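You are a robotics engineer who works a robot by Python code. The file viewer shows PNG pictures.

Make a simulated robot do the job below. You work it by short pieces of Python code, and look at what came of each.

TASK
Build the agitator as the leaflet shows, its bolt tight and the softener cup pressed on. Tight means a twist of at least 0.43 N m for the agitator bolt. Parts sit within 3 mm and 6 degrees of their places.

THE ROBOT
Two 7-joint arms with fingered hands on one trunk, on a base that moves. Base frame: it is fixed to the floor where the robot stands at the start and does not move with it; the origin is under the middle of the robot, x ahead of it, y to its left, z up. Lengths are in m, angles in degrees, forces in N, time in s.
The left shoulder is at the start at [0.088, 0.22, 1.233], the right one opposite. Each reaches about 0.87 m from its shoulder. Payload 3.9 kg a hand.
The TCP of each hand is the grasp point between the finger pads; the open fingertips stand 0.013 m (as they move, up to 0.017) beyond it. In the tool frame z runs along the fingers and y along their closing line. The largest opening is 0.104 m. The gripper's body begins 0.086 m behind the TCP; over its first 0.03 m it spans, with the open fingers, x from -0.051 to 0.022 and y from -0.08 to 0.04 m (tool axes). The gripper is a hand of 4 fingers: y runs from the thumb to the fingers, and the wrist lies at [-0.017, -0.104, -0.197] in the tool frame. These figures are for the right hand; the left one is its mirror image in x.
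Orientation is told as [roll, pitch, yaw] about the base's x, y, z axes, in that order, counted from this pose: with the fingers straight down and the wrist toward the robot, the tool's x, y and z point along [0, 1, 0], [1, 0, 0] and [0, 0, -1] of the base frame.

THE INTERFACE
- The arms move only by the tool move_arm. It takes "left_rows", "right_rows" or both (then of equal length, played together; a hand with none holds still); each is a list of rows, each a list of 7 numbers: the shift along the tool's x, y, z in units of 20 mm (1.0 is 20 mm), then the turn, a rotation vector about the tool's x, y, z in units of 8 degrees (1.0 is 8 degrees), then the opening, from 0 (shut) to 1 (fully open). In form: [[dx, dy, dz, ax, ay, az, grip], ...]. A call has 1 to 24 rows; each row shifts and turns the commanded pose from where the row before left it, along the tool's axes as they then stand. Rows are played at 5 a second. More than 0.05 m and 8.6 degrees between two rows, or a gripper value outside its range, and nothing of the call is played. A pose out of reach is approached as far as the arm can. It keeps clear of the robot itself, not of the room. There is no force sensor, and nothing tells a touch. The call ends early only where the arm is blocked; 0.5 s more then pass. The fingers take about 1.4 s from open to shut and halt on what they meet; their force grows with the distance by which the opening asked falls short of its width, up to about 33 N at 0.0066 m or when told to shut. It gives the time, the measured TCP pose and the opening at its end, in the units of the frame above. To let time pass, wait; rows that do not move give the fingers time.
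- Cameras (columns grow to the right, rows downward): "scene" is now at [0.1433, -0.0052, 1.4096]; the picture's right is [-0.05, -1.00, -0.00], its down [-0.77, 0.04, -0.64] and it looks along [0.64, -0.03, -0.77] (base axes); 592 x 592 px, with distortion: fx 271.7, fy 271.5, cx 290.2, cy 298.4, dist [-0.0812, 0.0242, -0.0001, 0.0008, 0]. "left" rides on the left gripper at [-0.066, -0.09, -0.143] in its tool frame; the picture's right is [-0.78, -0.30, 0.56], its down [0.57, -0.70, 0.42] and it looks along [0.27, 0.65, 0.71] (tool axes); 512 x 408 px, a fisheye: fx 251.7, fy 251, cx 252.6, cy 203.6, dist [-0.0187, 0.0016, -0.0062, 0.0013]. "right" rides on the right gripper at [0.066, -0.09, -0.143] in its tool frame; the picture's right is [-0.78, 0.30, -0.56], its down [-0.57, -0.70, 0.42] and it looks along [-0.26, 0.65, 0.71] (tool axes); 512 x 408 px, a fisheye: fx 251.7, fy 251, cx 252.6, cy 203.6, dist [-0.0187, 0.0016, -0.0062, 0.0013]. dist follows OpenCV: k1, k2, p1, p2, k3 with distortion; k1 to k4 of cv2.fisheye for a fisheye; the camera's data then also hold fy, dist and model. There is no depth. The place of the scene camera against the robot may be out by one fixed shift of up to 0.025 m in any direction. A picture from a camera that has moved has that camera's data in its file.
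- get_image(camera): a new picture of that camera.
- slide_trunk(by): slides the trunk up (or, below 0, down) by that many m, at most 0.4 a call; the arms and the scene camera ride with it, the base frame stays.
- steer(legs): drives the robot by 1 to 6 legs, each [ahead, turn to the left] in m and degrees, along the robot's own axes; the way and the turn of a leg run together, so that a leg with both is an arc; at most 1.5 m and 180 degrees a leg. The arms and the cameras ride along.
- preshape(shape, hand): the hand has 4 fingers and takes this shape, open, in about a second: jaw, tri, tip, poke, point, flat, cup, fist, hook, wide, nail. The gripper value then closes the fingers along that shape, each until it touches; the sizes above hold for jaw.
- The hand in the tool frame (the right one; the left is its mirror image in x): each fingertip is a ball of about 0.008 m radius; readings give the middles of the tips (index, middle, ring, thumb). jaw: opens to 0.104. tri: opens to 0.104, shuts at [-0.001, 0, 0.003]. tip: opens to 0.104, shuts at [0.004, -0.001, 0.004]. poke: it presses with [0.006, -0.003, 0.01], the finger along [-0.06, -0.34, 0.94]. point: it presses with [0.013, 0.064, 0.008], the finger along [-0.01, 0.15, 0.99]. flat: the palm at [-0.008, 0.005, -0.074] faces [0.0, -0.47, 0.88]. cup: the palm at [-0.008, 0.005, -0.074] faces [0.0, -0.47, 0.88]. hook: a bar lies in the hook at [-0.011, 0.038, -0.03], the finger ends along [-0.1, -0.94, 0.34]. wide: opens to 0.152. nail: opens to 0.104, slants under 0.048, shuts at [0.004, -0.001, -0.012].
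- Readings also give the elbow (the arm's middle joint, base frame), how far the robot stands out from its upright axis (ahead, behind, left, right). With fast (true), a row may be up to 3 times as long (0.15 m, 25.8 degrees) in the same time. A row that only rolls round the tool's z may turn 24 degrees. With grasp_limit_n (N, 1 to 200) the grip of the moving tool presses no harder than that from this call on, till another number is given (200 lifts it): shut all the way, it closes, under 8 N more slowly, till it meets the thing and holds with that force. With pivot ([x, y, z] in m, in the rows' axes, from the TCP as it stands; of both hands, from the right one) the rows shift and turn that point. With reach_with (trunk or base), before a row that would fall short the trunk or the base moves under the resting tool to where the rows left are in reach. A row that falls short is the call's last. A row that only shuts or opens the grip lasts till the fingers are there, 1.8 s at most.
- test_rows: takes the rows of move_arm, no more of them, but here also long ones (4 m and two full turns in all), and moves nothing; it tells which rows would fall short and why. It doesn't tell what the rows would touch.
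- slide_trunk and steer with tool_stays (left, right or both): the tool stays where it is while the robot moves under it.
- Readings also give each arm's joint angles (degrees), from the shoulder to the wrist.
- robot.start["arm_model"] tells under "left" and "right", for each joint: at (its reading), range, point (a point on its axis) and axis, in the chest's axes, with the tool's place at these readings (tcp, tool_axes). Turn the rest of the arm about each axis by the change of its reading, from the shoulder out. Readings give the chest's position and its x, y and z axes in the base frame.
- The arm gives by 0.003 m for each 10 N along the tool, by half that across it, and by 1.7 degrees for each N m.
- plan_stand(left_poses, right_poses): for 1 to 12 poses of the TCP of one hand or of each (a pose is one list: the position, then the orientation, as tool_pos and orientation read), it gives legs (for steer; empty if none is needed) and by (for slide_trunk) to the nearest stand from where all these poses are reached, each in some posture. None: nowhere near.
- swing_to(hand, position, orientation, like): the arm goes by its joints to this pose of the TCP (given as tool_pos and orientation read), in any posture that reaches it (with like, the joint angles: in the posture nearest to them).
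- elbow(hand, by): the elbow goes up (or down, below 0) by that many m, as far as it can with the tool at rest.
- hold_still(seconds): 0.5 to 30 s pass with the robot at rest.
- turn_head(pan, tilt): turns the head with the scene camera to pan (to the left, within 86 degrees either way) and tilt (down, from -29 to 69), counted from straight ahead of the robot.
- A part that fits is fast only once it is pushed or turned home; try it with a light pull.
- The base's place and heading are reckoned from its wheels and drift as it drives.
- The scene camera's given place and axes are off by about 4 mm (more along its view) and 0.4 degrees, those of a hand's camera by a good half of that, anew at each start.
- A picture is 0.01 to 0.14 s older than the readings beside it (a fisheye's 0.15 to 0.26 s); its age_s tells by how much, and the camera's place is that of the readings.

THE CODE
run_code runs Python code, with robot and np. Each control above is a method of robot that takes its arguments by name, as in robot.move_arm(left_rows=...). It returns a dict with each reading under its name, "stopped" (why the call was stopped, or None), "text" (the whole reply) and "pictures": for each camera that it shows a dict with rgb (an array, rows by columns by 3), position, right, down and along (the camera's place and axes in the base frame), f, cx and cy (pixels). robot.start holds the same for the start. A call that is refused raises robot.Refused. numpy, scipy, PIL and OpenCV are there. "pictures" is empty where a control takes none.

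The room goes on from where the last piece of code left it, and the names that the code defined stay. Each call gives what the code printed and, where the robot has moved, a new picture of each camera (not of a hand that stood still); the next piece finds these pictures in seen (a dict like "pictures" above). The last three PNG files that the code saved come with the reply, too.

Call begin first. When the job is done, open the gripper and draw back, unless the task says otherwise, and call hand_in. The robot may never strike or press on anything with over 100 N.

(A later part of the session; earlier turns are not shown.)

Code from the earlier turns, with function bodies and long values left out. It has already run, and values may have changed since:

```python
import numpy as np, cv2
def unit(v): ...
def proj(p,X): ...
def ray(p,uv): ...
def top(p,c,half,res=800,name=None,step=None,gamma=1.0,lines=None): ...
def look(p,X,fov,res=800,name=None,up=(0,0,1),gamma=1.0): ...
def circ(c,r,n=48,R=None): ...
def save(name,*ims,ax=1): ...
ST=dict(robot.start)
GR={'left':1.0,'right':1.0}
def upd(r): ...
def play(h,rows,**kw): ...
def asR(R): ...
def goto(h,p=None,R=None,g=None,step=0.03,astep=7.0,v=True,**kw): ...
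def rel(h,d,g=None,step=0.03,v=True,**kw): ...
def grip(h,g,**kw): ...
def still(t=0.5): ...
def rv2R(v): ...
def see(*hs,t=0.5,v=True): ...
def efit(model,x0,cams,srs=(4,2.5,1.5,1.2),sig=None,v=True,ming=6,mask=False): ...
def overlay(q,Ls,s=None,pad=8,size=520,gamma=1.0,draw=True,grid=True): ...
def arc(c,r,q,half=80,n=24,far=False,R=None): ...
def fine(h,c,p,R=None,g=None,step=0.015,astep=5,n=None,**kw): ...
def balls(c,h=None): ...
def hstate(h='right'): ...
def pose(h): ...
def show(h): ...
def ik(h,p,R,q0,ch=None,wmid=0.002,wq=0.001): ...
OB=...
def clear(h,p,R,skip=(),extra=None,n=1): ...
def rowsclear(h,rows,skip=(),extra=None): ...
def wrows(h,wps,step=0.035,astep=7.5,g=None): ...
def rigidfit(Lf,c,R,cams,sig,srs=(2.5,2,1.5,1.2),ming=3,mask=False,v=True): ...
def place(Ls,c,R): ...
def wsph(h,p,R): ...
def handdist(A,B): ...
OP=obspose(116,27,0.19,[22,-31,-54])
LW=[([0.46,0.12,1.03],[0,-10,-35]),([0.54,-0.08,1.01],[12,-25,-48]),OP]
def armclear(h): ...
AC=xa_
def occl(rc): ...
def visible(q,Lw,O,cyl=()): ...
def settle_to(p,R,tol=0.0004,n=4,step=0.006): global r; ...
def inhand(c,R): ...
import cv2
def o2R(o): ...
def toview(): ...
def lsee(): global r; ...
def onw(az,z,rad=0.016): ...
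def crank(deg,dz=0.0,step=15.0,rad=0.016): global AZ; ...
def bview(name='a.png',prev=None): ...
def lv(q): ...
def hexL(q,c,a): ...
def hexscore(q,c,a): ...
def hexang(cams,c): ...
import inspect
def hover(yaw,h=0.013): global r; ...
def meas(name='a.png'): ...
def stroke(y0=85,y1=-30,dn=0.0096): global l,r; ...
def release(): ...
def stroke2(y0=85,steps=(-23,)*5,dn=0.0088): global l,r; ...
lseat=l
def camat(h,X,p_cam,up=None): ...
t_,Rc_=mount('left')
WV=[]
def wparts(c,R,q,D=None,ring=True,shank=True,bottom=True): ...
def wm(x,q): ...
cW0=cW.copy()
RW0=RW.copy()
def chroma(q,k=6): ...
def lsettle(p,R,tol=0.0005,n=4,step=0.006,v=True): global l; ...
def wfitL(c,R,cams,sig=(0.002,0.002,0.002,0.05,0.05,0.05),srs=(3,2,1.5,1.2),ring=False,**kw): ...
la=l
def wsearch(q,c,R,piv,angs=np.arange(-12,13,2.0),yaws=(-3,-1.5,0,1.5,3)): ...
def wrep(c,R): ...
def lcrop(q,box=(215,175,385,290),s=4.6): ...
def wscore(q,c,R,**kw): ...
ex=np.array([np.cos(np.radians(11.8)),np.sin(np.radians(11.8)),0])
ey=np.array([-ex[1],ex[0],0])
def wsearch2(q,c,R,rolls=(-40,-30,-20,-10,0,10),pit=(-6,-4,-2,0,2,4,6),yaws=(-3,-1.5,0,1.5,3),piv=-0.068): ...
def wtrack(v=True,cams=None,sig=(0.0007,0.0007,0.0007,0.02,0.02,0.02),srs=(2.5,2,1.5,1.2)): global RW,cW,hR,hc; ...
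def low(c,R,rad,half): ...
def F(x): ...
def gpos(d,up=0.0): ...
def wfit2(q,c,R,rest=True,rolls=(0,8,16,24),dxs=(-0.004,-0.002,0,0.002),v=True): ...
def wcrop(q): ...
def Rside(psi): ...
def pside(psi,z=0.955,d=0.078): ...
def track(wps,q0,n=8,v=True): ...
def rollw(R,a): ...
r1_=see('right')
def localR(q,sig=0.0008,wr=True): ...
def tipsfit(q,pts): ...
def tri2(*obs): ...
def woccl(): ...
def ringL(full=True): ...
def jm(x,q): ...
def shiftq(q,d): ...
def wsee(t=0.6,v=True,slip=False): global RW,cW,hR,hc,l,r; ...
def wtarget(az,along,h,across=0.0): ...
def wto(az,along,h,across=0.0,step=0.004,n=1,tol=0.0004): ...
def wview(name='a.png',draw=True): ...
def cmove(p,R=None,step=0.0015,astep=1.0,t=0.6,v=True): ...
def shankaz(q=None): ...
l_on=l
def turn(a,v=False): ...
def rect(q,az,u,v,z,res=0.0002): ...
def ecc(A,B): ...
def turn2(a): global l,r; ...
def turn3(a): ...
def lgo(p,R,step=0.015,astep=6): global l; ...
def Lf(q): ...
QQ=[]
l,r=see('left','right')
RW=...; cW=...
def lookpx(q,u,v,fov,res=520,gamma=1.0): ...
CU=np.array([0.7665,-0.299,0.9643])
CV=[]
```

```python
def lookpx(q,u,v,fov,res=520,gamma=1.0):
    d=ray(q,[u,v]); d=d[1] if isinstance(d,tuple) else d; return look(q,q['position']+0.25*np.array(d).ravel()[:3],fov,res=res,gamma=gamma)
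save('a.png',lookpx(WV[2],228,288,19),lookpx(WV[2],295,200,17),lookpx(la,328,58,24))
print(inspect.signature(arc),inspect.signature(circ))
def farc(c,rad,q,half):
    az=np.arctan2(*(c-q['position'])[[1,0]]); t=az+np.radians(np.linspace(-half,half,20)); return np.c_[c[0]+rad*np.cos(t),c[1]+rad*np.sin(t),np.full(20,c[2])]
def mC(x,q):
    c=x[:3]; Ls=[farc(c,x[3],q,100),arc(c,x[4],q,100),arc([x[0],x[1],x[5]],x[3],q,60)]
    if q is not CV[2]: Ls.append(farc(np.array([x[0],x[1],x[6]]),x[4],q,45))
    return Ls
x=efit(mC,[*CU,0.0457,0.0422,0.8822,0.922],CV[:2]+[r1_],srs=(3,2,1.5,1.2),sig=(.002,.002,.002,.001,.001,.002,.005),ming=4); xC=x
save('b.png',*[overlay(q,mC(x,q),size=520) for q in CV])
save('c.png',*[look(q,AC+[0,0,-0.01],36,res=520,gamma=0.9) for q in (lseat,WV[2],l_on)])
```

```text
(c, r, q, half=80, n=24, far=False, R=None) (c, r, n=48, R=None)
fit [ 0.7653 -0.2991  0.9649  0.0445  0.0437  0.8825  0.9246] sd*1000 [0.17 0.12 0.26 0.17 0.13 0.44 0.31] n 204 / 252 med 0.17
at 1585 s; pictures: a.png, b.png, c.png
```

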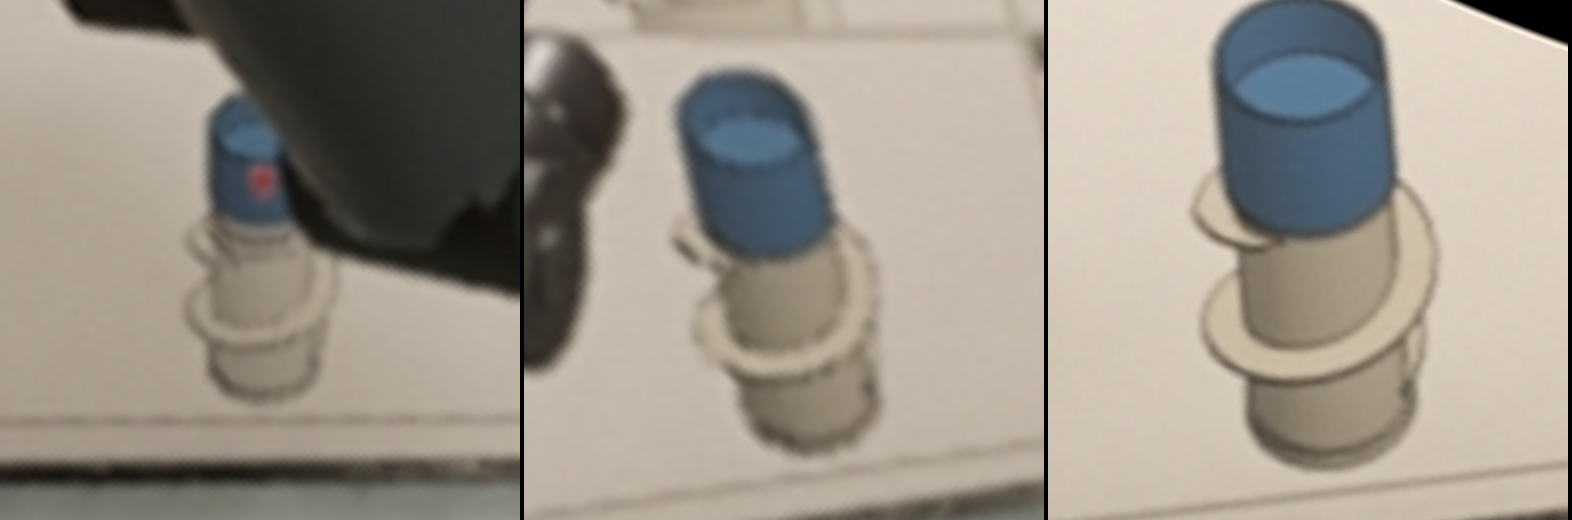

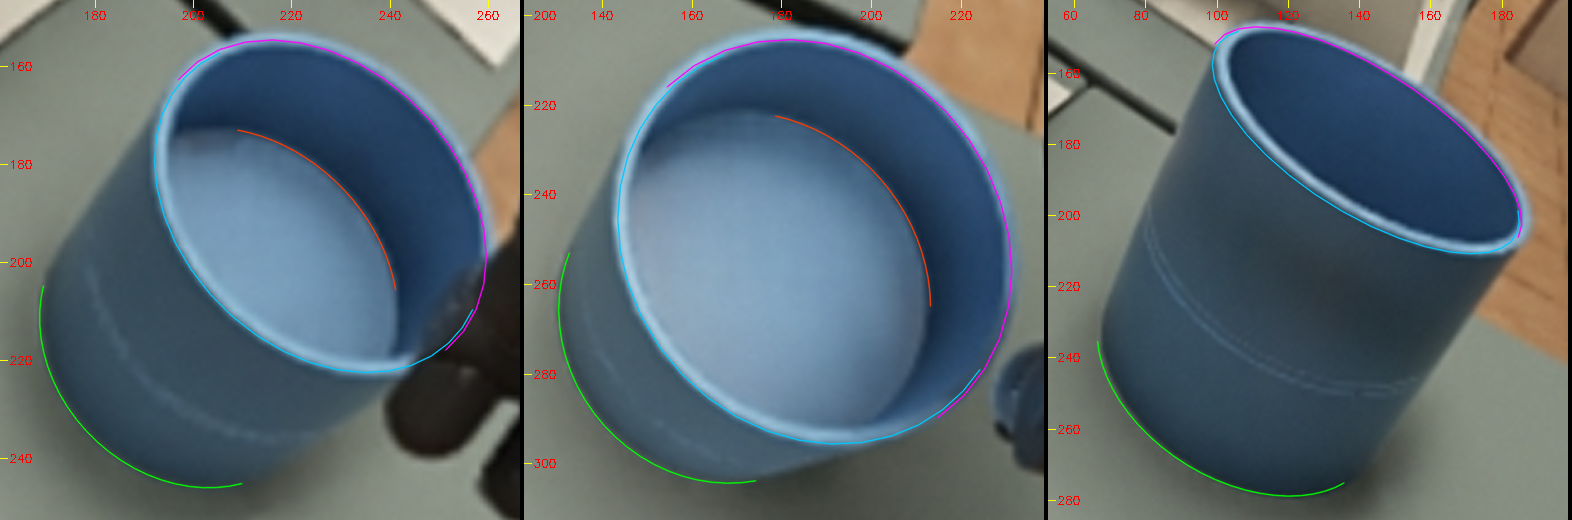

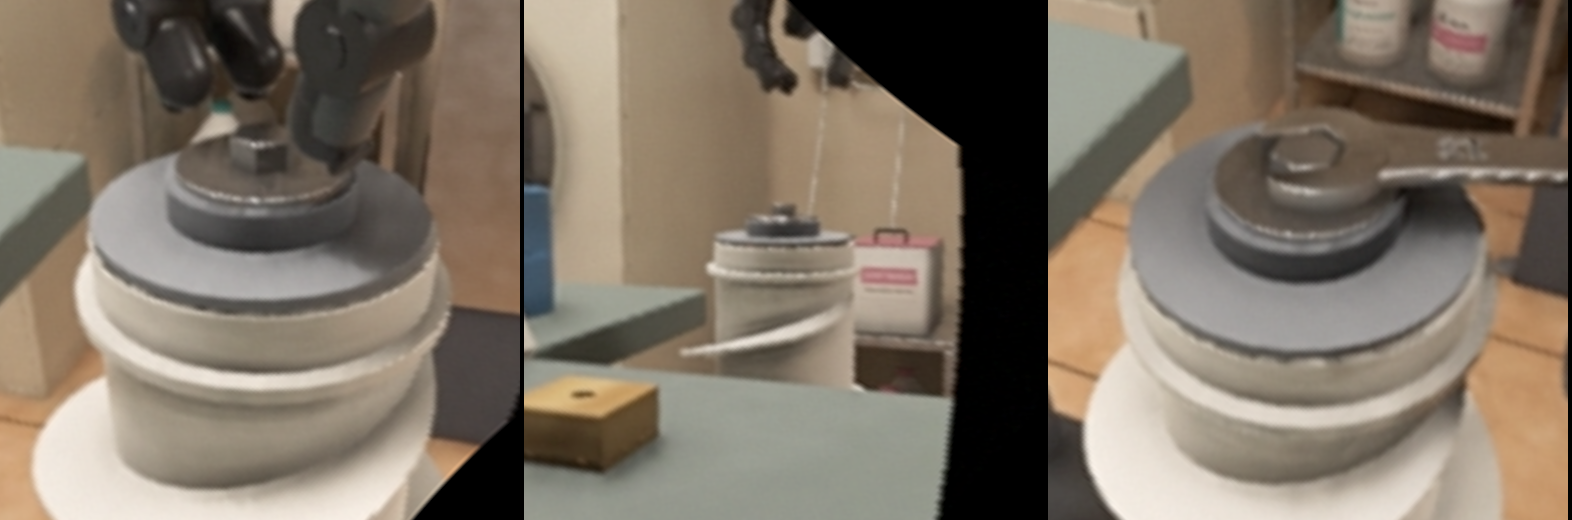

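```python
CU=np.array([0.7657,-0.2991,0.9647]); CD=dict(ro=0.0455,ri=0.0423,h=0.0824)
goto('right',[0.74,-0.35,1.03],[0,0,0],step=0.025); grip('right',1.0,grasp_limit_n=12)
Rg=o2R([0,-0.8,0]); pg=CU+[0.0003,0,-0.016]
goto('right',pg+[0,0,0.05],Rg,step=0.02); r=see('right'); print(armclear('right'),clear('right',pg,Rg,skip=('cup',),n=3))
def cparts(c,R,q,bottom=True):
    """cup: origin at the middle of the top rim"""
    d=R.T@(q['position']-c); az=np.arctan2(d[1],d[0])
    def ar(rad,z,a0,half,n): t=a0+np.radians(np.linspace(-half,half,n)); return np.c_[rad*np.cos(t),rad*np.sin(t),np.full(n,z)]
    hs=np.degrees(np.arccos(min(0.99,CD['ro']/np.hypot(d[0],d[1]))))
    Ls=[ar(CD['ri'],0,az,180,60),ar(CD['ro'],0,az,180,60)]
    if bottom: Ls.append(ar(CD['ro'],-CD['h'],az,hs-4,30))
    for s_ in (1,-1):
        t=az+s_*np.radians(hs); Ls.append(np.c_[np.full(14,CD['ro']*np.cos(t)),np.full(14,CD['ro']*np.sin(t)),np.linspace(-0.006,-CD['h']+0.004,14)])
    return Ls
save('a.png',overlay(r,place(cparts(CU,np.eye(3),r),CU,np.eye(3)),size=780),overlay(CV[0],place(cparts(CU,np.eye(3),CV[0]),CU,np.eye(3)),size=780)); hstate()
```

```text
right pos [ 0.7395 -0.3485  1.0293] ori [-0.1  0.2 -0.1] gap 0.0276 q [104.9, 62.5, -114.3, 68.1, 106.6, -41.5, 24.6] elb [ 0.285 -0.38   1.279] t 1586.5
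   err mm [-0.5  1.5 -0.7] deg 0.26
right gap 0.104 tips [[0.0118, 0.0581, 0.0024], [-0.0099, 0.0602, 0.0037], [-0.0296, -0.0067, -0.054], [-0.0006, -0.0599, 0.0016]]
right pos [ 0.7656 -0.2993  0.9977] ori [-0.1 -0.6  0.2] gap 0.1017 q [102.3, 53.3, -115.4, 62.7, 105.7, -38.1, 29.5] elb [ 0.314 -0.346  1.261] t 1589.1
   err mm [-0.4 -0.2 -1. ] deg 0.28
[right #795] n=7 res=0.11 corr mm [-1.2  0.9  0.8] yaw 0.01 sd [0.11 0.12 0.24] tool [ 0.7647 -0.2984  0.9988] [-0.07 -0.63  0.27]
('leaflet', 0.126) [('leaflet', 0.049), ('side', 0.054), ('auger', 0.095)]
t 1589.6 gap 0.1017 tips mm [[12.2, 59.1, 2.7], [-9.9, 60.2, 3.7], [-29.6, -6.7, -54.0], [-0.6, -59.9, 1.6]]
at 1590 s; pictures: scene, right, a.png
```

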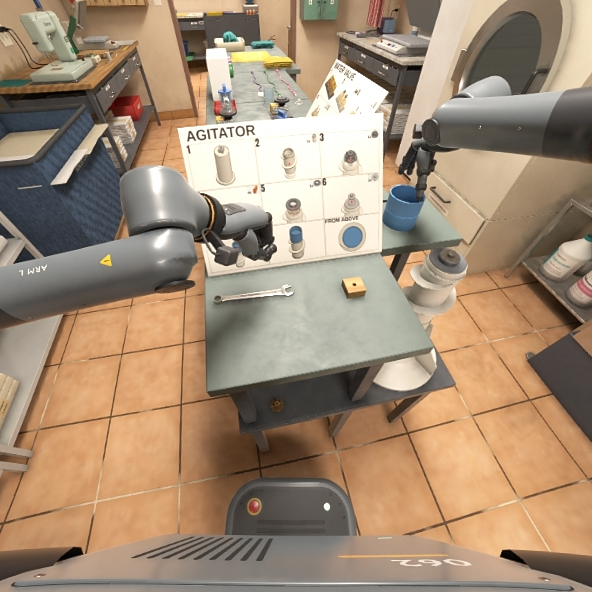

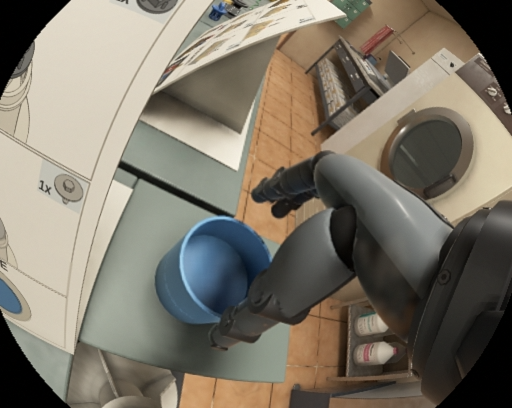

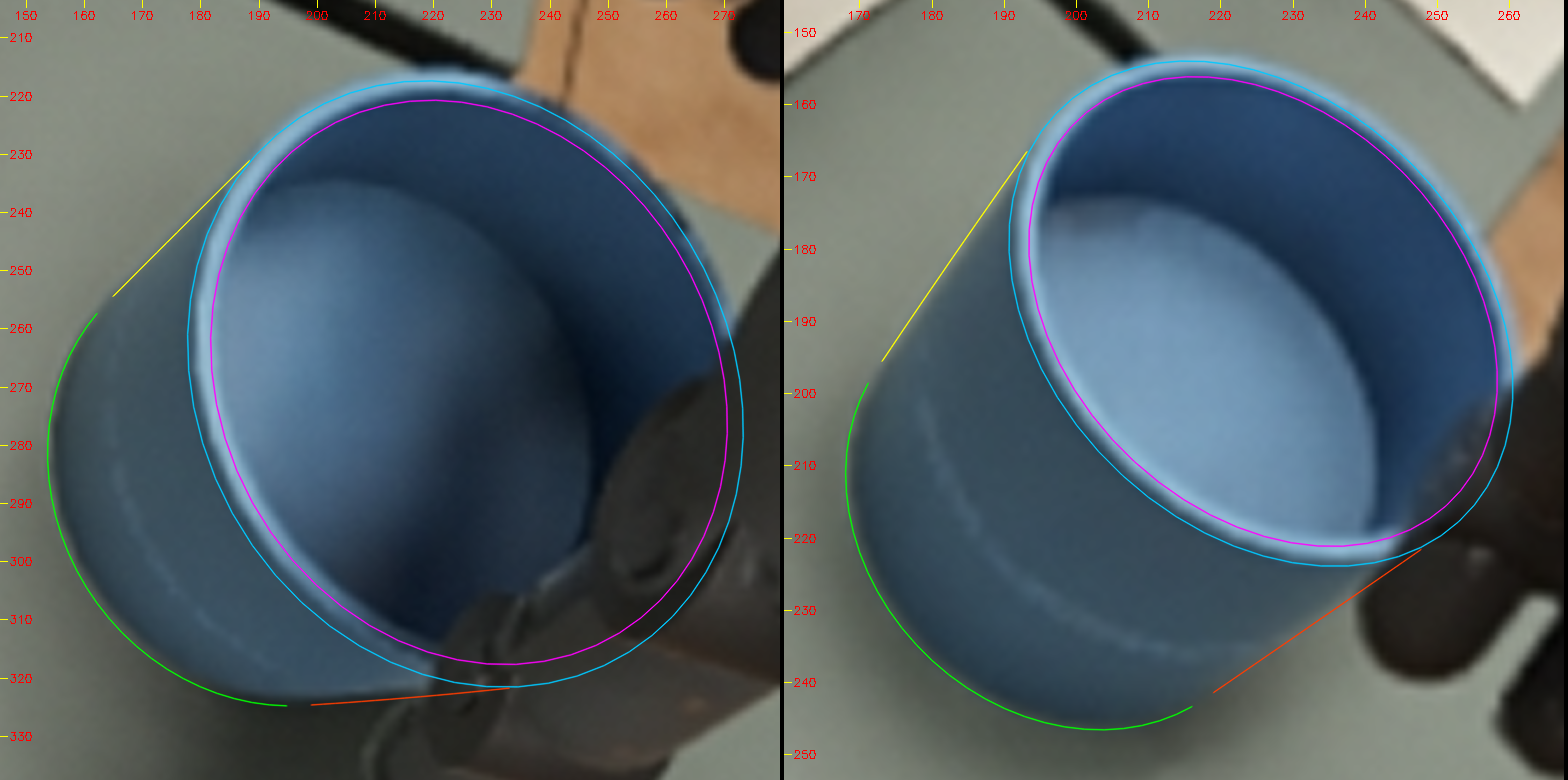

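```python
def cm(x,q):
    CD['ro'],CD['ri']=x[3],x[4]; return place(cparts(CU,np.eye(3),q),x[:3],np.eye(3))
CD0=dict(CD)
def cm(x,q):
    out=[]
    for k,L in enumerate(Lc[id(q)]):
        f=x[4]/CD0['ri'] if k==0 else x[3]/CD0['ro']; out.append(L*[f,f,1]+x[:3])
    return out
Lc={id(q):cparts(CU,np.eye(3),q) for q in (r,CV[0],CV[1])}
x=efit(cm,[*CU,0.045,0.0425],[r,CV[0],CV[1]],srs=(2,1.5,1.2),sig=(.001,.001,.001,.0007,.0007),ming=4); CU=x[:3].copy(); CD['ro'],CD['ri']=x[3],x[4]
def plane(q,x0,ys,zs,res=0.0002):
    Y,Z=np.meshgrid(np.arange(*ys,res),np.arange(*zs,res)); X=q['tp']+np.stack([np.full_like(Y,x0),Y,Z],-1)@q['tR'].T
    uv=np.array(proj(q,X.reshape(-1,3)),np.float32)[:,:2].reshape(*Y.shape,2); im=cv2.remap(q['rgb'],uv[...,0].copy(),uv[...,1].copy(),cv2.INTER_CUBIC); im=(255*(im/255.)**0.55).astype(np.uint8)
    for y in (-0.045,0.045):
        i=int((y-ys[0])/res)
        if 0<=i<im.shape[1]: im[:,i]=[255,0,0]
    for z in (0,-0.016): im[int((z-zs[0])/res),:]=[0,255,0]
    return im
save('a.png',plane(r,0.0,(-0.09,0.0),(-0.08,0.025)),plane(r,0.012,(0.0,0.09),(-0.08,0.025)))
save('b.png',look(l,r['tp'],22,res=900,gamma=0.7) if False else look(see('left',t=0,v=False),r['tp']+[0,0,0.02],22,res=900,gamma=0.7))
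```

```text
fit [ 0.7655 -0.2987  0.965   0.0441  0.0438] sd*1000 [0.12 0.06 0.19 0.06 0.06] n 422 / 519 med 0.28
at 1590 s; pictures: a.png, b.png
```

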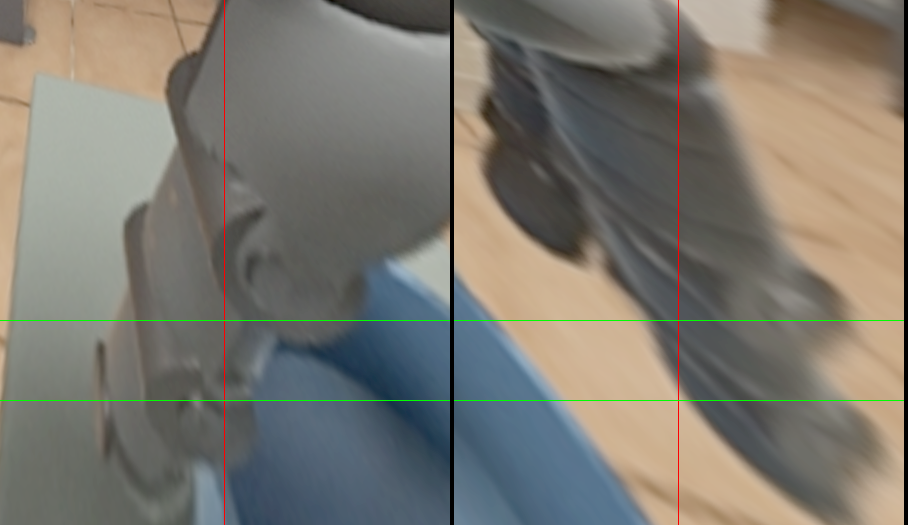

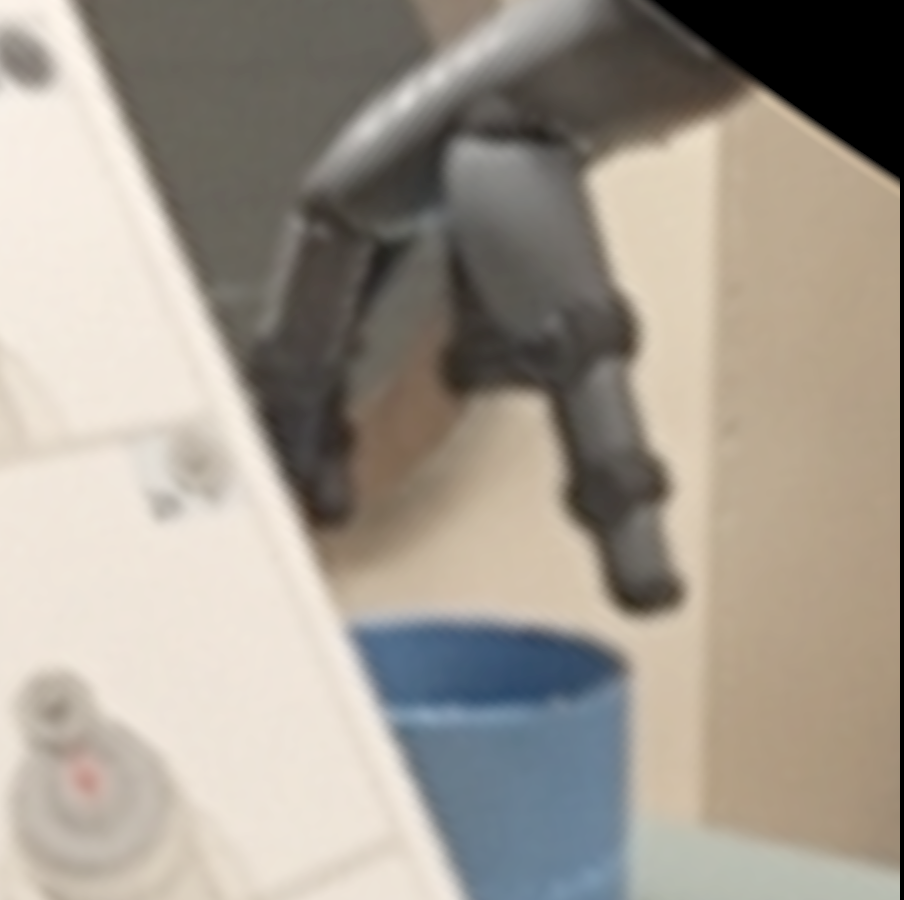

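```python
CD.update(ro=0.045,ri=0.0425); CU=np.array([0.7658,-0.2989,0.9648])
grip('right',0.22)
Rg=o2R([0,-2.0,0]); pw=CU+[-0.0432,0,-0.012]; pg=pw-Rg@np.array([-0.001,0,0.0034])
r=see('right',v=False); fine('right',r,pg+[0,0,0.035],Rg,step=0.015); r=see('right'); fine('right',r,pg+[0,0,0.003],Rg,step=0.008); r=see('right',v=False); settle_to(pg,Rg,n=3)
print([((b-CU)*1000).round(1) for b in balls(r)],[round(np.hypot(*(b-CU)[:2])*1000,1) for b in balls(r)]); print(armclear('right'))
save('a.png',overlay(r,place(cparts(CU,np.eye(3),r),CU,np.eye(3)),size=780,gamma=0.8),look(see('left',t=0,v=False),CU+[-0.02,0,0],22,res=780,gamma=0.7))
```

```text
right gap 0.0216 tips [[0.0086, 0.0192, 0.0038], [-0.0115, 0.0186, 0.0043], [-0.0296, -0.0067, -0.054], [0.0001, -0.0212, 0.0024]]
[right #798] n=17 res=0.08 corr mm [-0.7  0.1  0.2] yaw 0.04 sd [0.11 0.08 0.14] tool [ 0.7227 -0.3     0.9902] [-0.16 -2.    0.17]
settled, err mm [ 0.1  -0.01 -0.1 ] deg [ 0.09 -0.26 -0.14] sd [0.11 0.08 0.11]
[array([-24.7,   9.7, -11.6]), array([-24.5, -10.5, -12.3]), array([-52.1, -28.7,  44.9]), array([-64.3,   1.1, -11.9])] [np.float64(26.5), np.float64(26.7), np.float64(59.5), np.float64(64.3)]
('leaflet', 0.136)
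at 1596 s; pictures: scene, right, a.png
```

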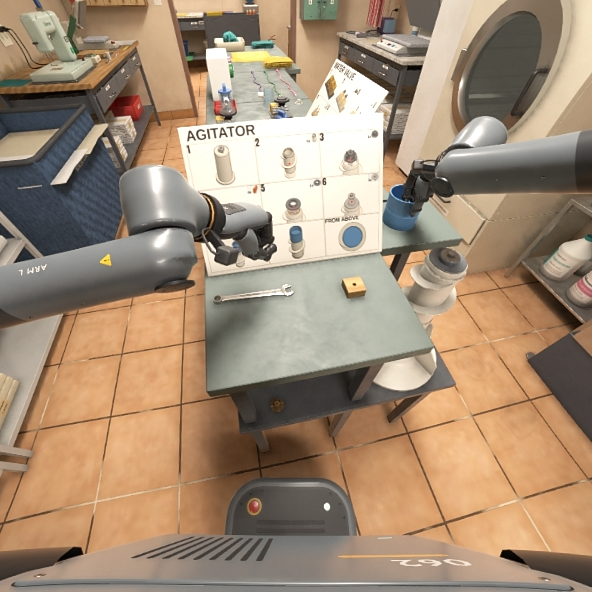

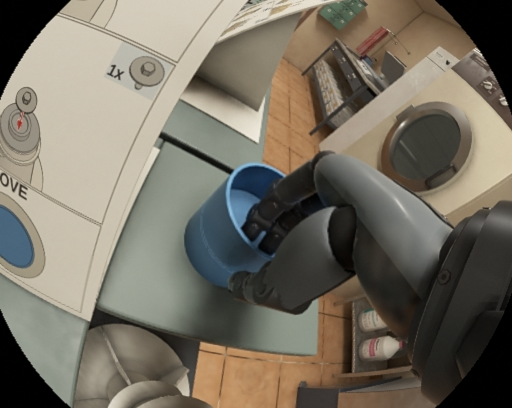

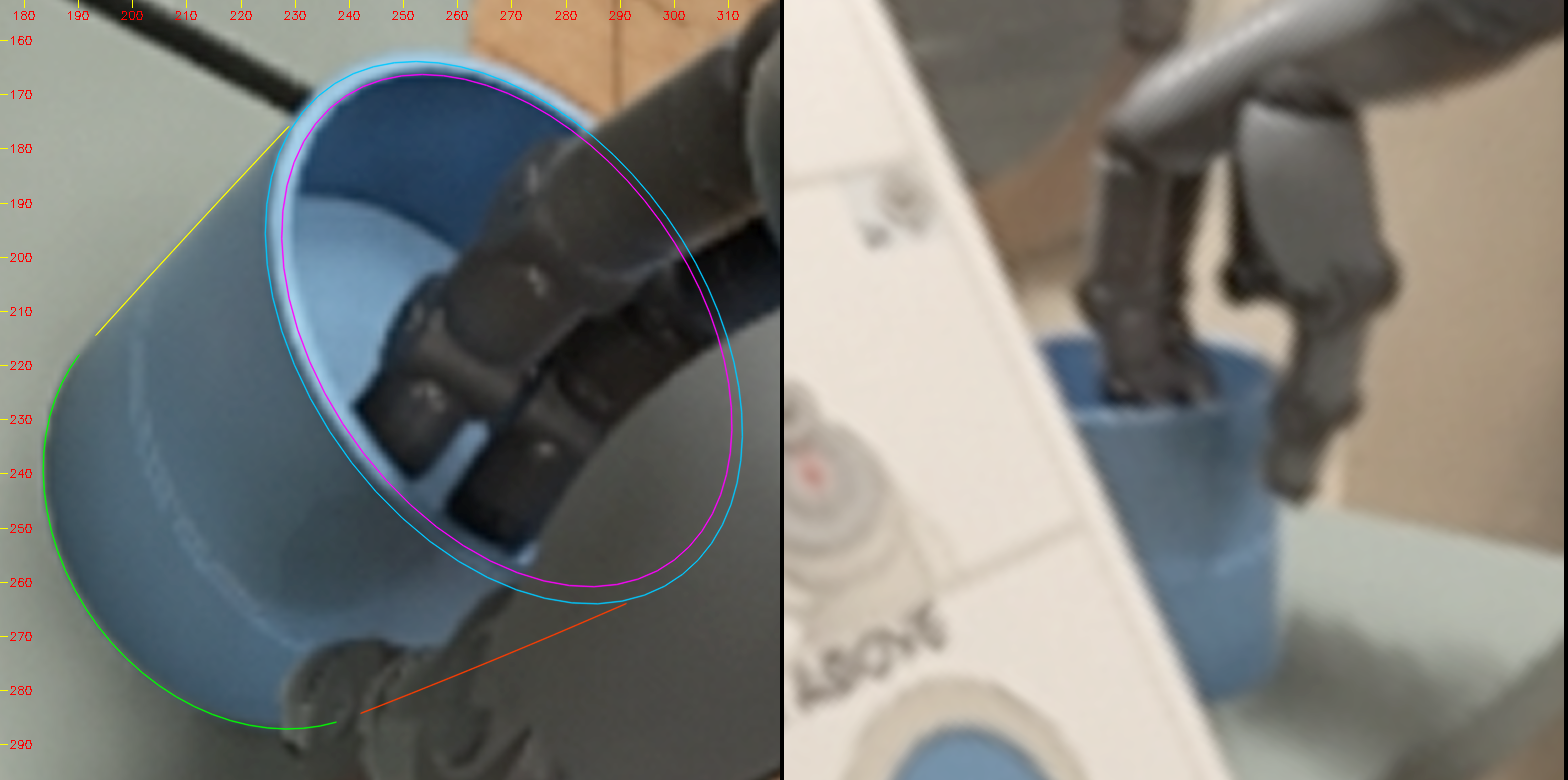

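```python
def cvis(c,R,q):
    """cup edges that the hand does not hide; the rim as its bright middle line"""
    O=occl(r); Ls=cparts(c,R,q); f=(CD['ro']+CD['ri'])/2/CD['ro']; Ls=[Ls[1]*[f,f,1]]+Ls[2:]
    return [(L-c)@R for L in visible(q,place(Ls,c,R),(O[0],O[1]+0.003))]
def cfit(c,R,cams,sig=(0.001,0.001,0.001,0.04,0.04,0.0001),srs=(3,2,1.5,1.2),v=True):
    c,R=rigidfit(lambda q:cvis(c,R,q),c,R,cams,sig,srs=srs,v=v)
    b=c-CD['h']*R[:,2]
    if v: print('cup top',c.round(4),'bottom',b.round(4),'tilt deg',np.degrees(R[:2,2]).round(2))
    return c,R
cU,RU=cfit(CU,np.eye(3),[r],sig=(0.001,0.001,0.0005,0.002,0.002,0.0001)); QQ=[r]
fine('right',r,r['tp']+[0.0017,0,0],step=0.003)
grip('right',0.11,grasp_limit_n=10); grip('right',0.0,grasp_limit_n=10); still(1.0); r=see('right',v=False); hstate(); QQ.append(r); cU,RU=cfit(cU,RU,[r]); uc,uR=inhand(cU,RU)
grip('right',0.0,grasp_limit_n=22); still(1.0); r=see('right',v=False); hstate(); QQ.append(r); cU,RU=cfit(cU,RU,[r]); uc,uR=inhand(cU,RU)
play('right',[[0,0,-0.2,0,0,0,0]]*2); r=see('right',t=2.0,v=False); hstate(); QQ.append(r); cU,RU=cfit(r['tp']+r['tR']@uc,r['tR']@uR,[r]); uc,uR=inhand(cU,RU)
def rcrop(q): return lcrop(q,(165,150,325,305),3.6)
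save('a.png',np.vstack([np.hstack([rcrop(q) for q in pr]) for pr in (QQ[:2],QQ[2:])]))
save('b.png',overlay(r,place(cvis(cU,RU,r),cU,RU),size=780,gamma=0.8),look(see('left',t=0,v=False),CU+[-0.02,0,-0.02],22,res=780,gamma=0.7))
```

```text
fit [ 0.7661 -0.2987  0.9648 -0.0006 -0.0004 -0.    ] sd*1000 [0.28 0.12 0.33 1.59 1.63 0.1 ] n 61 / 66 med 0.13
cup top [ 0.7661 -0.2987  0.9648] bottom [ 0.7661 -0.2988  0.8824] tilt deg [-0.02  0.04]
right gap 0.0102 tips [[0.0082, 0.0136, 0.0038], [-0.0114, 0.0124, 0.0044], [-0.0296, -0.0067, -0.054], [-0.0001, -0.0135, 0.0027]]
right gap 0.0002 tips [[0.0074, 0.0077, 0.0035], [-0.0111, 0.0075, 0.0035], [-0.0298, -0.0065, -0.0558], [-0.0005, -0.008, 0.0025]]
t 1600.0 gap 0.0002 tips mm [[6.9, 7.3, 4.6], [-11.0, 6.9, 5.3], [-29.7, -4.9, -64.2], [-0.5, -8.0, 2.5]]
fit [ 0.7663 -0.3012  0.9648 -0.0063  0.0025  0.    ] sd*1000 [0.35 0.15 0.39 2.61 3.28 0.1 ] n 63 / 68 med 0.16
cup top [ 0.7663 -0.3012  0.9648] bottom [ 0.7661 -0.3018  0.8824] tilt deg [0.12 0.39]
right gap 0.0002 tips [[0.0069, 0.0073, 0.0046], [-0.0107, 0.0057, 0.004], [-0.0297, -0.0049, -0.0642], [0.0, -0.0071, 0.0033]]
t 1602.2 gap 0.0002 tips mm [[6.9, 7.3, 4.6], [-10.7, 5.7, 4.0], [-29.7, -4.9, -64.2], [0.0, -7.1, 3.3]]
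fit [ 0.7665 -0.3015  0.9648  0.0046  0.0007  0.    ] sd*1000 [0.37 0.15 0.39 2.72 3.6  0.1 ] n 63 / 67 med 0.1
cup top [ 0.7665 -0.3015  0.9648] bottom [ 0.7663 -0.3017  0.8824] tilt deg [0.16 0.13]
t 1605.1 gap 0.0002 tips mm [[6.9, 7.3, 4.6], [-10.7, 5.7, 4.0], [-29.7, -4.9, -64.2], [0.0, -7.1, 3.3]]
fit [ 0.7662 -0.3022  0.9702  0.0038  0.0841 -0.    ] sd*1000 [0.38 0.18 0.39 3.34 4.18 0.1 ] n 62 / 67 med 0.19
cup top [ 0.7662 -0.3022  0.9702] bottom [ 0.759  -0.302   0.8881] tilt deg [ 5.   -0.09]
at 1605 s; pictures: scene, right, a.png, b.png
```

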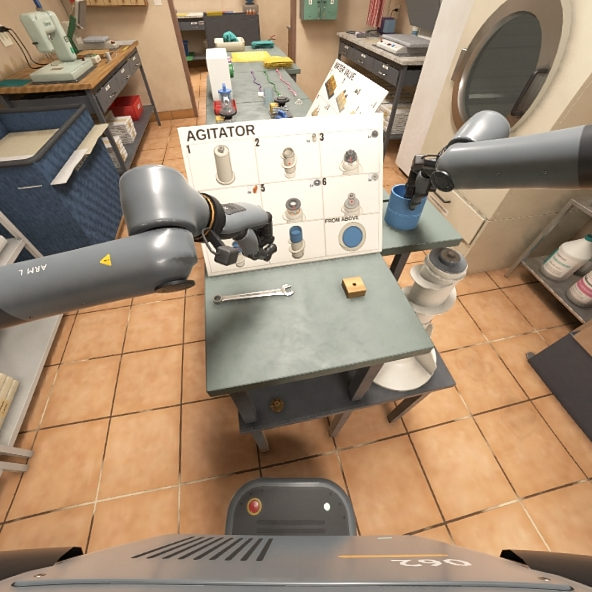

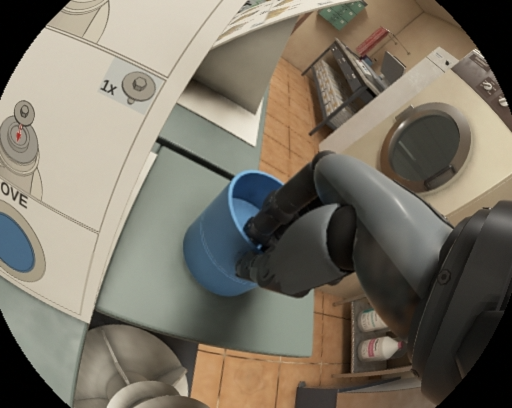

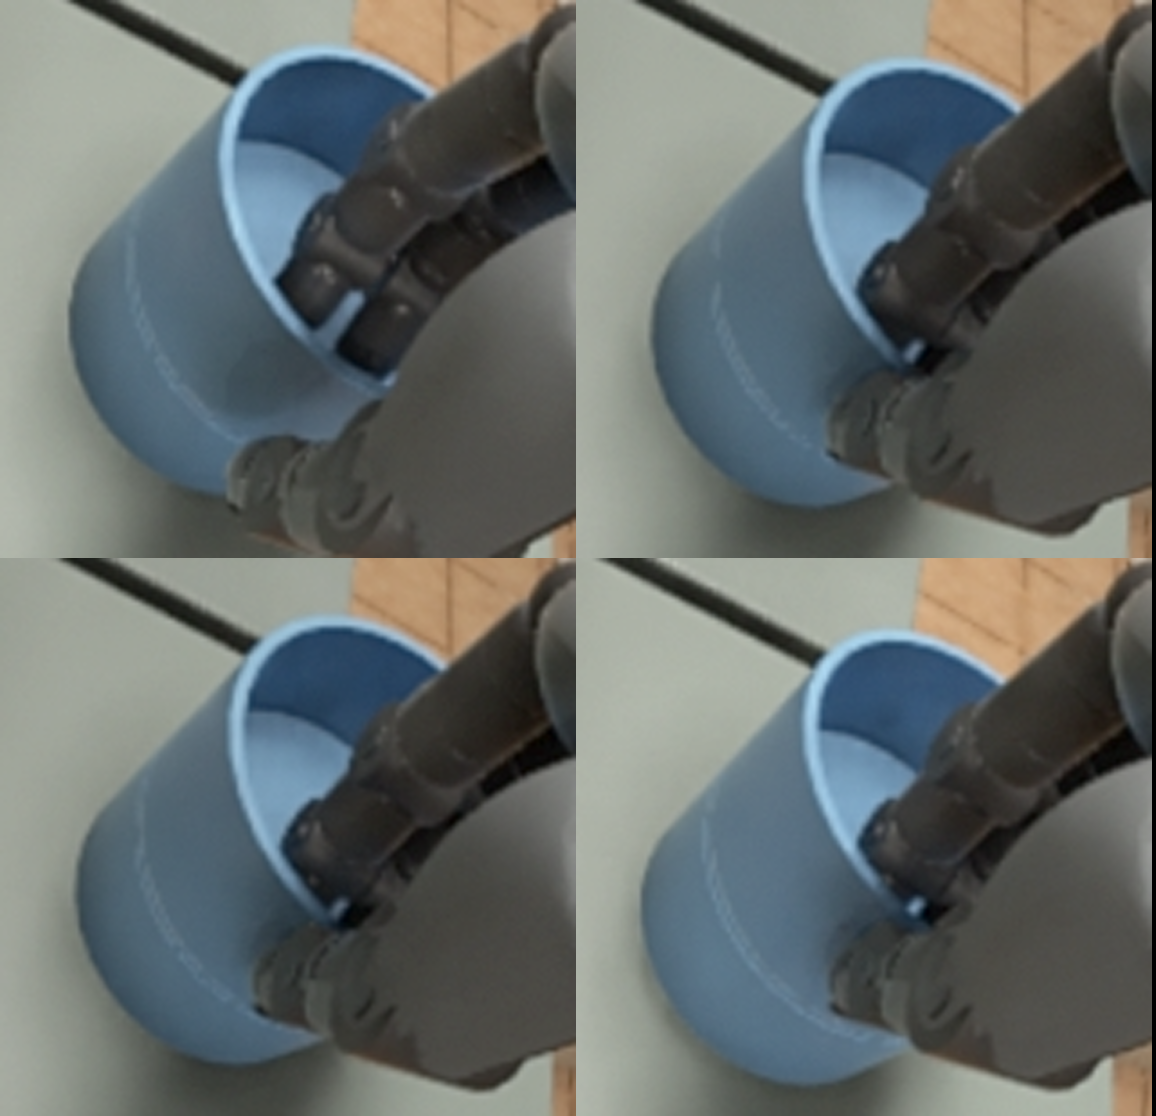

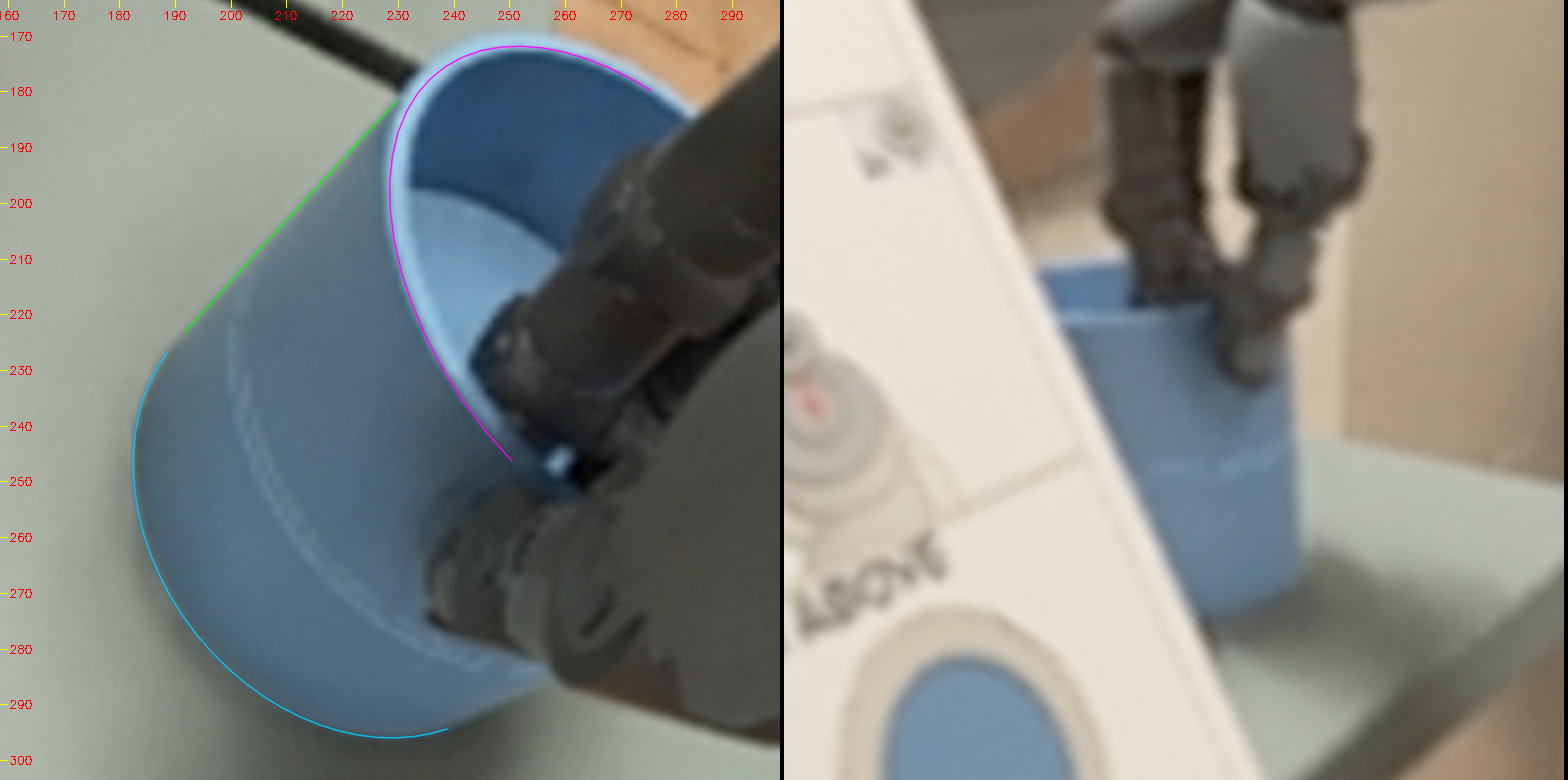

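```python
def ctrack(t=0.6,v=True,cams=None,sig=(0.0005,0.0005,0.0005,0.02,0.02,0.0001)):
    global r,cU,RU,uc,uR
    r=see('right',t=t,v=False); cU,RU=cfit(r['tp']+r['tR']@uc,r['tR']@uR,[r],sig=sig,v=False); uc,uR=inhand(cU,RU); b=cU-CD['h']*RU[:,2]
    if v: print('t',ST['time_s'],'bottom',b.round(4),'tilt',np.degrees(RU[:2,2]).round(2),'in hand',(uc*1000).round(1),np.degrees(uR[:2,2]).round(2))
    return b
def cpose(b,yaw):
    """hand pose that holds the cup upright with the middle of its lower rim at b"""
    R=o2R([0,0,yaw]); a=R@uR[:,2]; ax=np.cross(a,[0,0,1]); R=rv2R(unit(ax)*np.arcsin(np.linalg.norm(ax)))@R
    return np.array(b)+[0,0,CD['h']]-R@uc,R
play('right',[[0,0,-0.25,0,0,0,0]]*2); b=ctrack()
fine('right',r,*cpose(b+[0,0,0.002],0),step=0.004,astep=2); ctrack(); ctrack(5.0); ctrack(5.0); hstate(); show('right')
```

```text
t 1606.6 bottom [ 0.7576 -0.3013  0.8971] tilt [ 5.69 -0.49] in hand [-4.5 41.7 -4.4] [-0.4   7.86]
t 1608.1 bottom [ 0.7569 -0.3021  0.8988] tilt [ 0.25 -0.03] in hand [-4.8 41.7 -4.2] [-0.58  8.01]
t 1613.1 bottom [ 0.757  -0.3019  0.8988] tilt [ 0.27 -0.08] in hand [-4.8 41.8 -4.1] [-0.63  8.03]
t 1618.1 bottom [ 0.757  -0.3019  0.8988] tilt [ 0.29 -0.09] in hand [-4.8 41.9 -4.1] [-0.64  8.06]
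t 1618.1 gap 0.0002 tips mm [[6.9, 7.3, 4.6], [-10.7, 5.7, 4.0], [-29.7, -4.9, -64.2], [-0.3, -5.9, 3.3]]
right pos [ 0.7176 -0.2969  0.9703] ori [-0.5 -7.8 -0. ] gap 0.0002 q [103.7, 67.9, -122.0, 89.6, 67.9, -27.1, 64.8] elb [ 0.27  -0.406  1.27 ] t 1618.1
at 1618 s; pictures: scene, right
```

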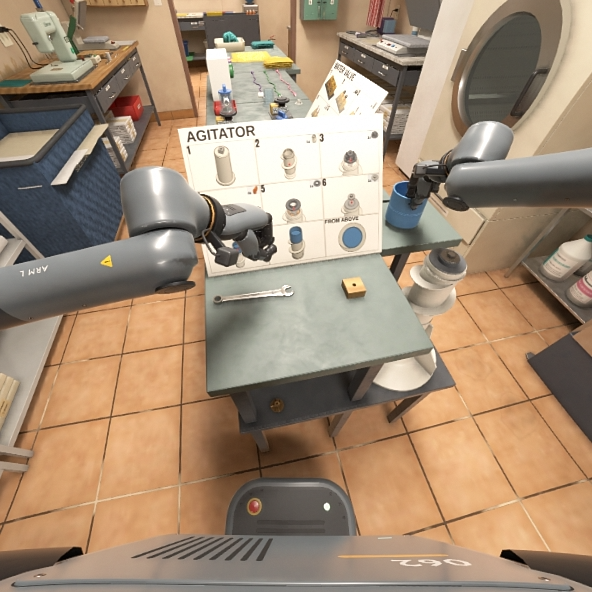

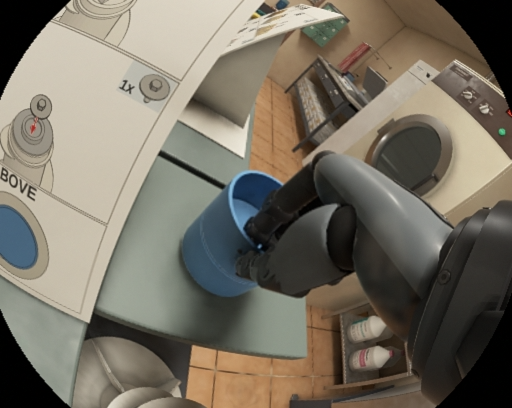

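```python
OB.pop('cup',None); OB['boss']=('cyl',np.array([0.5488,-0.336]),0.022,0.5,0.9585)
def rgo(p,R,step=0.015,astep=5):
    rows=wrows('right',[(p,R)],step=step,astep=astep); cl=rowsclear('right',rows); play('right',rows); b=ctrack(); print('  ',cl,armclear('right'),ST['right_joint angles'])
    if np.linalg.norm(pose('right')[0]-p)>0.008 or abs(uc[2]+0.0041)>0.003: raise RuntimeError('check')
rgo(*cpose([0.757,-0.302,0.975],0),step=0.012)
rgo(*cpose([0.66,-0.33,0.975],15))
rgo(*cpose([AC[0],AC[1],0.972],40))
pr_,Rr2=cpose([AC[0],AC[1],0.922],40)
CS=np.array([[*(uc+uR@[0,0,-z]),0.047] for z in (0.01,0.04,0.07)])
print([round(handdist(wsph('left',*(np.array(w[0]),asR(w[1]))),wsph('right',p_,R_)),3) for w in LW for p_,R_ in ((pr_,Rr2),pose('right'))], np.hypot(*(OP[0]-AC)[:2]))
```

```text
t 1620.5 bottom [ 0.7565 -0.3021  0.9754] tilt [ 0.25 -0.07] in hand [-4.9 42.  -3.8] [-0.64  8.  ]
   {'leaflet': 0.067} ('leaflet', 0.187) [111.4, 70.3, -119.4, 89.8, 81.7, -34.3, 52.0]
t 1622.9 bottom [ 0.6581 -0.3303  0.9749] tilt [0.28 0.61] in hand [-4.7 42.1 -3.9] [-0.38  8.61]
   {'leaflet': 0.078, 'boss': 0.086} ('boss', 0.223) [115.7, 93.1, -120.4, 109.2, 89.4, -31.6, 26.1]
t 1625.5 bottom [ 0.5466 -0.3377  0.9726] tilt [0.26 0.85] in hand [-4.6 41.9 -3.6] [-0.17  9.32]
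   {'boss': 0.074} ('boss', 0.257) [114.9, 112.4, -113.1, 115.6, 123.7, -43.8, -27.8]
[np.float64(0.416), np.float64(0.417), np.float64(0.212), np.float64(0.218), np.float64(0.101), np.float64(0.106)] 0.14971150247545312
at 1625 s; pictures: scene, right
```

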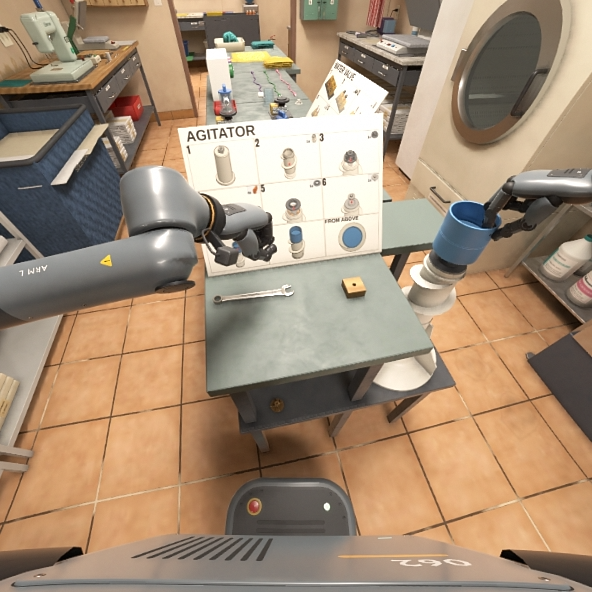

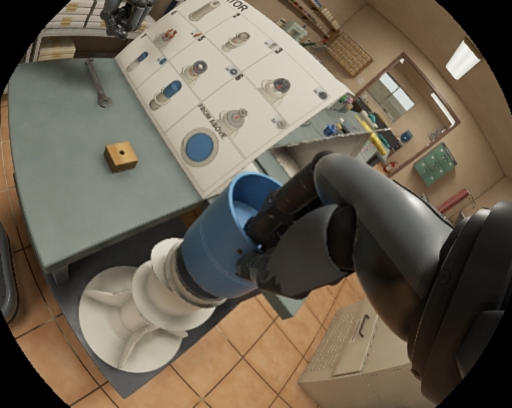

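```python
OP2=(OP[0]+[-0.005,0.005,-0.022],OP[1]); print(clear('left',*OP2,n=3),(OP2[0]+OP2[1]@t_).round(3),ik('left',*OP2,ST['left_joint angles']))
for p,R in [(np.array(LW[1][0]),asR(LW[1][1])),OP,OP2]: lgo(p,R,step=0.025)
r,l=see('right','left')
cU,RU=cfit(r['tp']+r['tR']@uc,r['tR']@uR,[r,l],sig=(0.0007,0.0007,0.0007,0.02,0.02,0.0001)); uc,uR=inhand(cU,RU); print(uc*1000,np.degrees(uR[:2,2]))
def lipL(q,c=None):
    c=AC if c is None else c; d=q['position']-c; az=np.arctan2(d[1],d[0]); out=[]
    for rad,z,half in ((0.0412,0.9365,70),(0.0447,0.922,85)):
        t=az+np.radians(np.linspace(-half,half,30)); out.append(np.c_[c[0]+rad*np.cos(t),c[1]+rad*np.sin(t),np.full(30,z)])
    return out
save('a.png',*[overlay(q,place(cvis(cU,RU,q),cU,RU)+lipL(q),size=780,gamma=0.8) for q in (r,l)])
save('b.png',look(l,AC+[0,0,0.005],36,res=780,gamma=0.9),look(r,AC+[0,0,0.0],28,res=780,gamma=0.9))
```

```text
[('leaflet', 0.026), ('auger', 0.073), ('table', 0.075)] [ 0.47  -0.179  0.999] (array([ 67.,  14., -72.,  75.,   1., -38.,  54.]), 0.0, array([0.33, 0.21, 1.05]), array([ 0.49, -0.1 ,  1.06]))
[ 0.54  -0.079  1.01 ] err 0.9 q [58.1, 43.8, -63.1, 121.0, 20.2, -56.0, 48.4] elb [0.2977, 0.3632, 1.0682] ('table', 0.178) {'leaflet': 0.092} [[-8.0, -4.2, -56.1], [10.7, -7.0, -55.9], [-21.1, 15.8, -19.2]]
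[ 0.647 -0.225  0.974] err 2.7 q [67.7, 12.8, -69.7, 75.0, 5.0, -39.4, 49.8] elb [0.3304, 0.1974, 1.0571] ('table', 0.128) {'leaflet': 0.034} [[-8.0, -4.2, -56.1], [10.7, -7.0, -55.9], [-21.1, 15.8, -19.2]]
[ 0.644 -0.22   0.956] err 1.5 q [64.6, 13.1, -69.7, 75.6, 1.2, -38.4, 51.2] elb [0.3244, 0.2075, 1.0391] ('table', 0.111) {'leaflet': 0.026} [[-8.0, -4.2, -56.1], [10.7, -7.0, -55.9], [-21.1, 15.8, -19.2]]
[right #816] n=50 res=0.08 corr mm [-0.6  0.7 -0.1] yaw 0.0 sd [0.26 0.16 0.19] tool [ 0.5131 -0.3591  1.045 ] [-0.65 -8.61 39.85]
[left #817] n=9 res=0.11 corr mm [-0.8  0.3  1.7] yaw 0.02 sd [0.34 0.12 0.1 ] tool [ 0.6422 -0.2197  0.9579] [ 21.51 -31.11 -53.93]
fit [ 0.5474 -0.3366  1.0545  0.0059  0.0084  0.    ] sd*1000 [0.16 0.22 0.16 3.75 2.24 0.1 ] n 68 / 171 med 0.12
cup top [ 0.5474 -0.3366  1.0545] bottom [ 0.5463 -0.3374  0.9721] tilt deg [0.75 0.5 ]
[-4.7319 41.7149 -3.2704] [-0.734  9.464]
at 1632 s; pictures: scene, left, a.png, b.png
```

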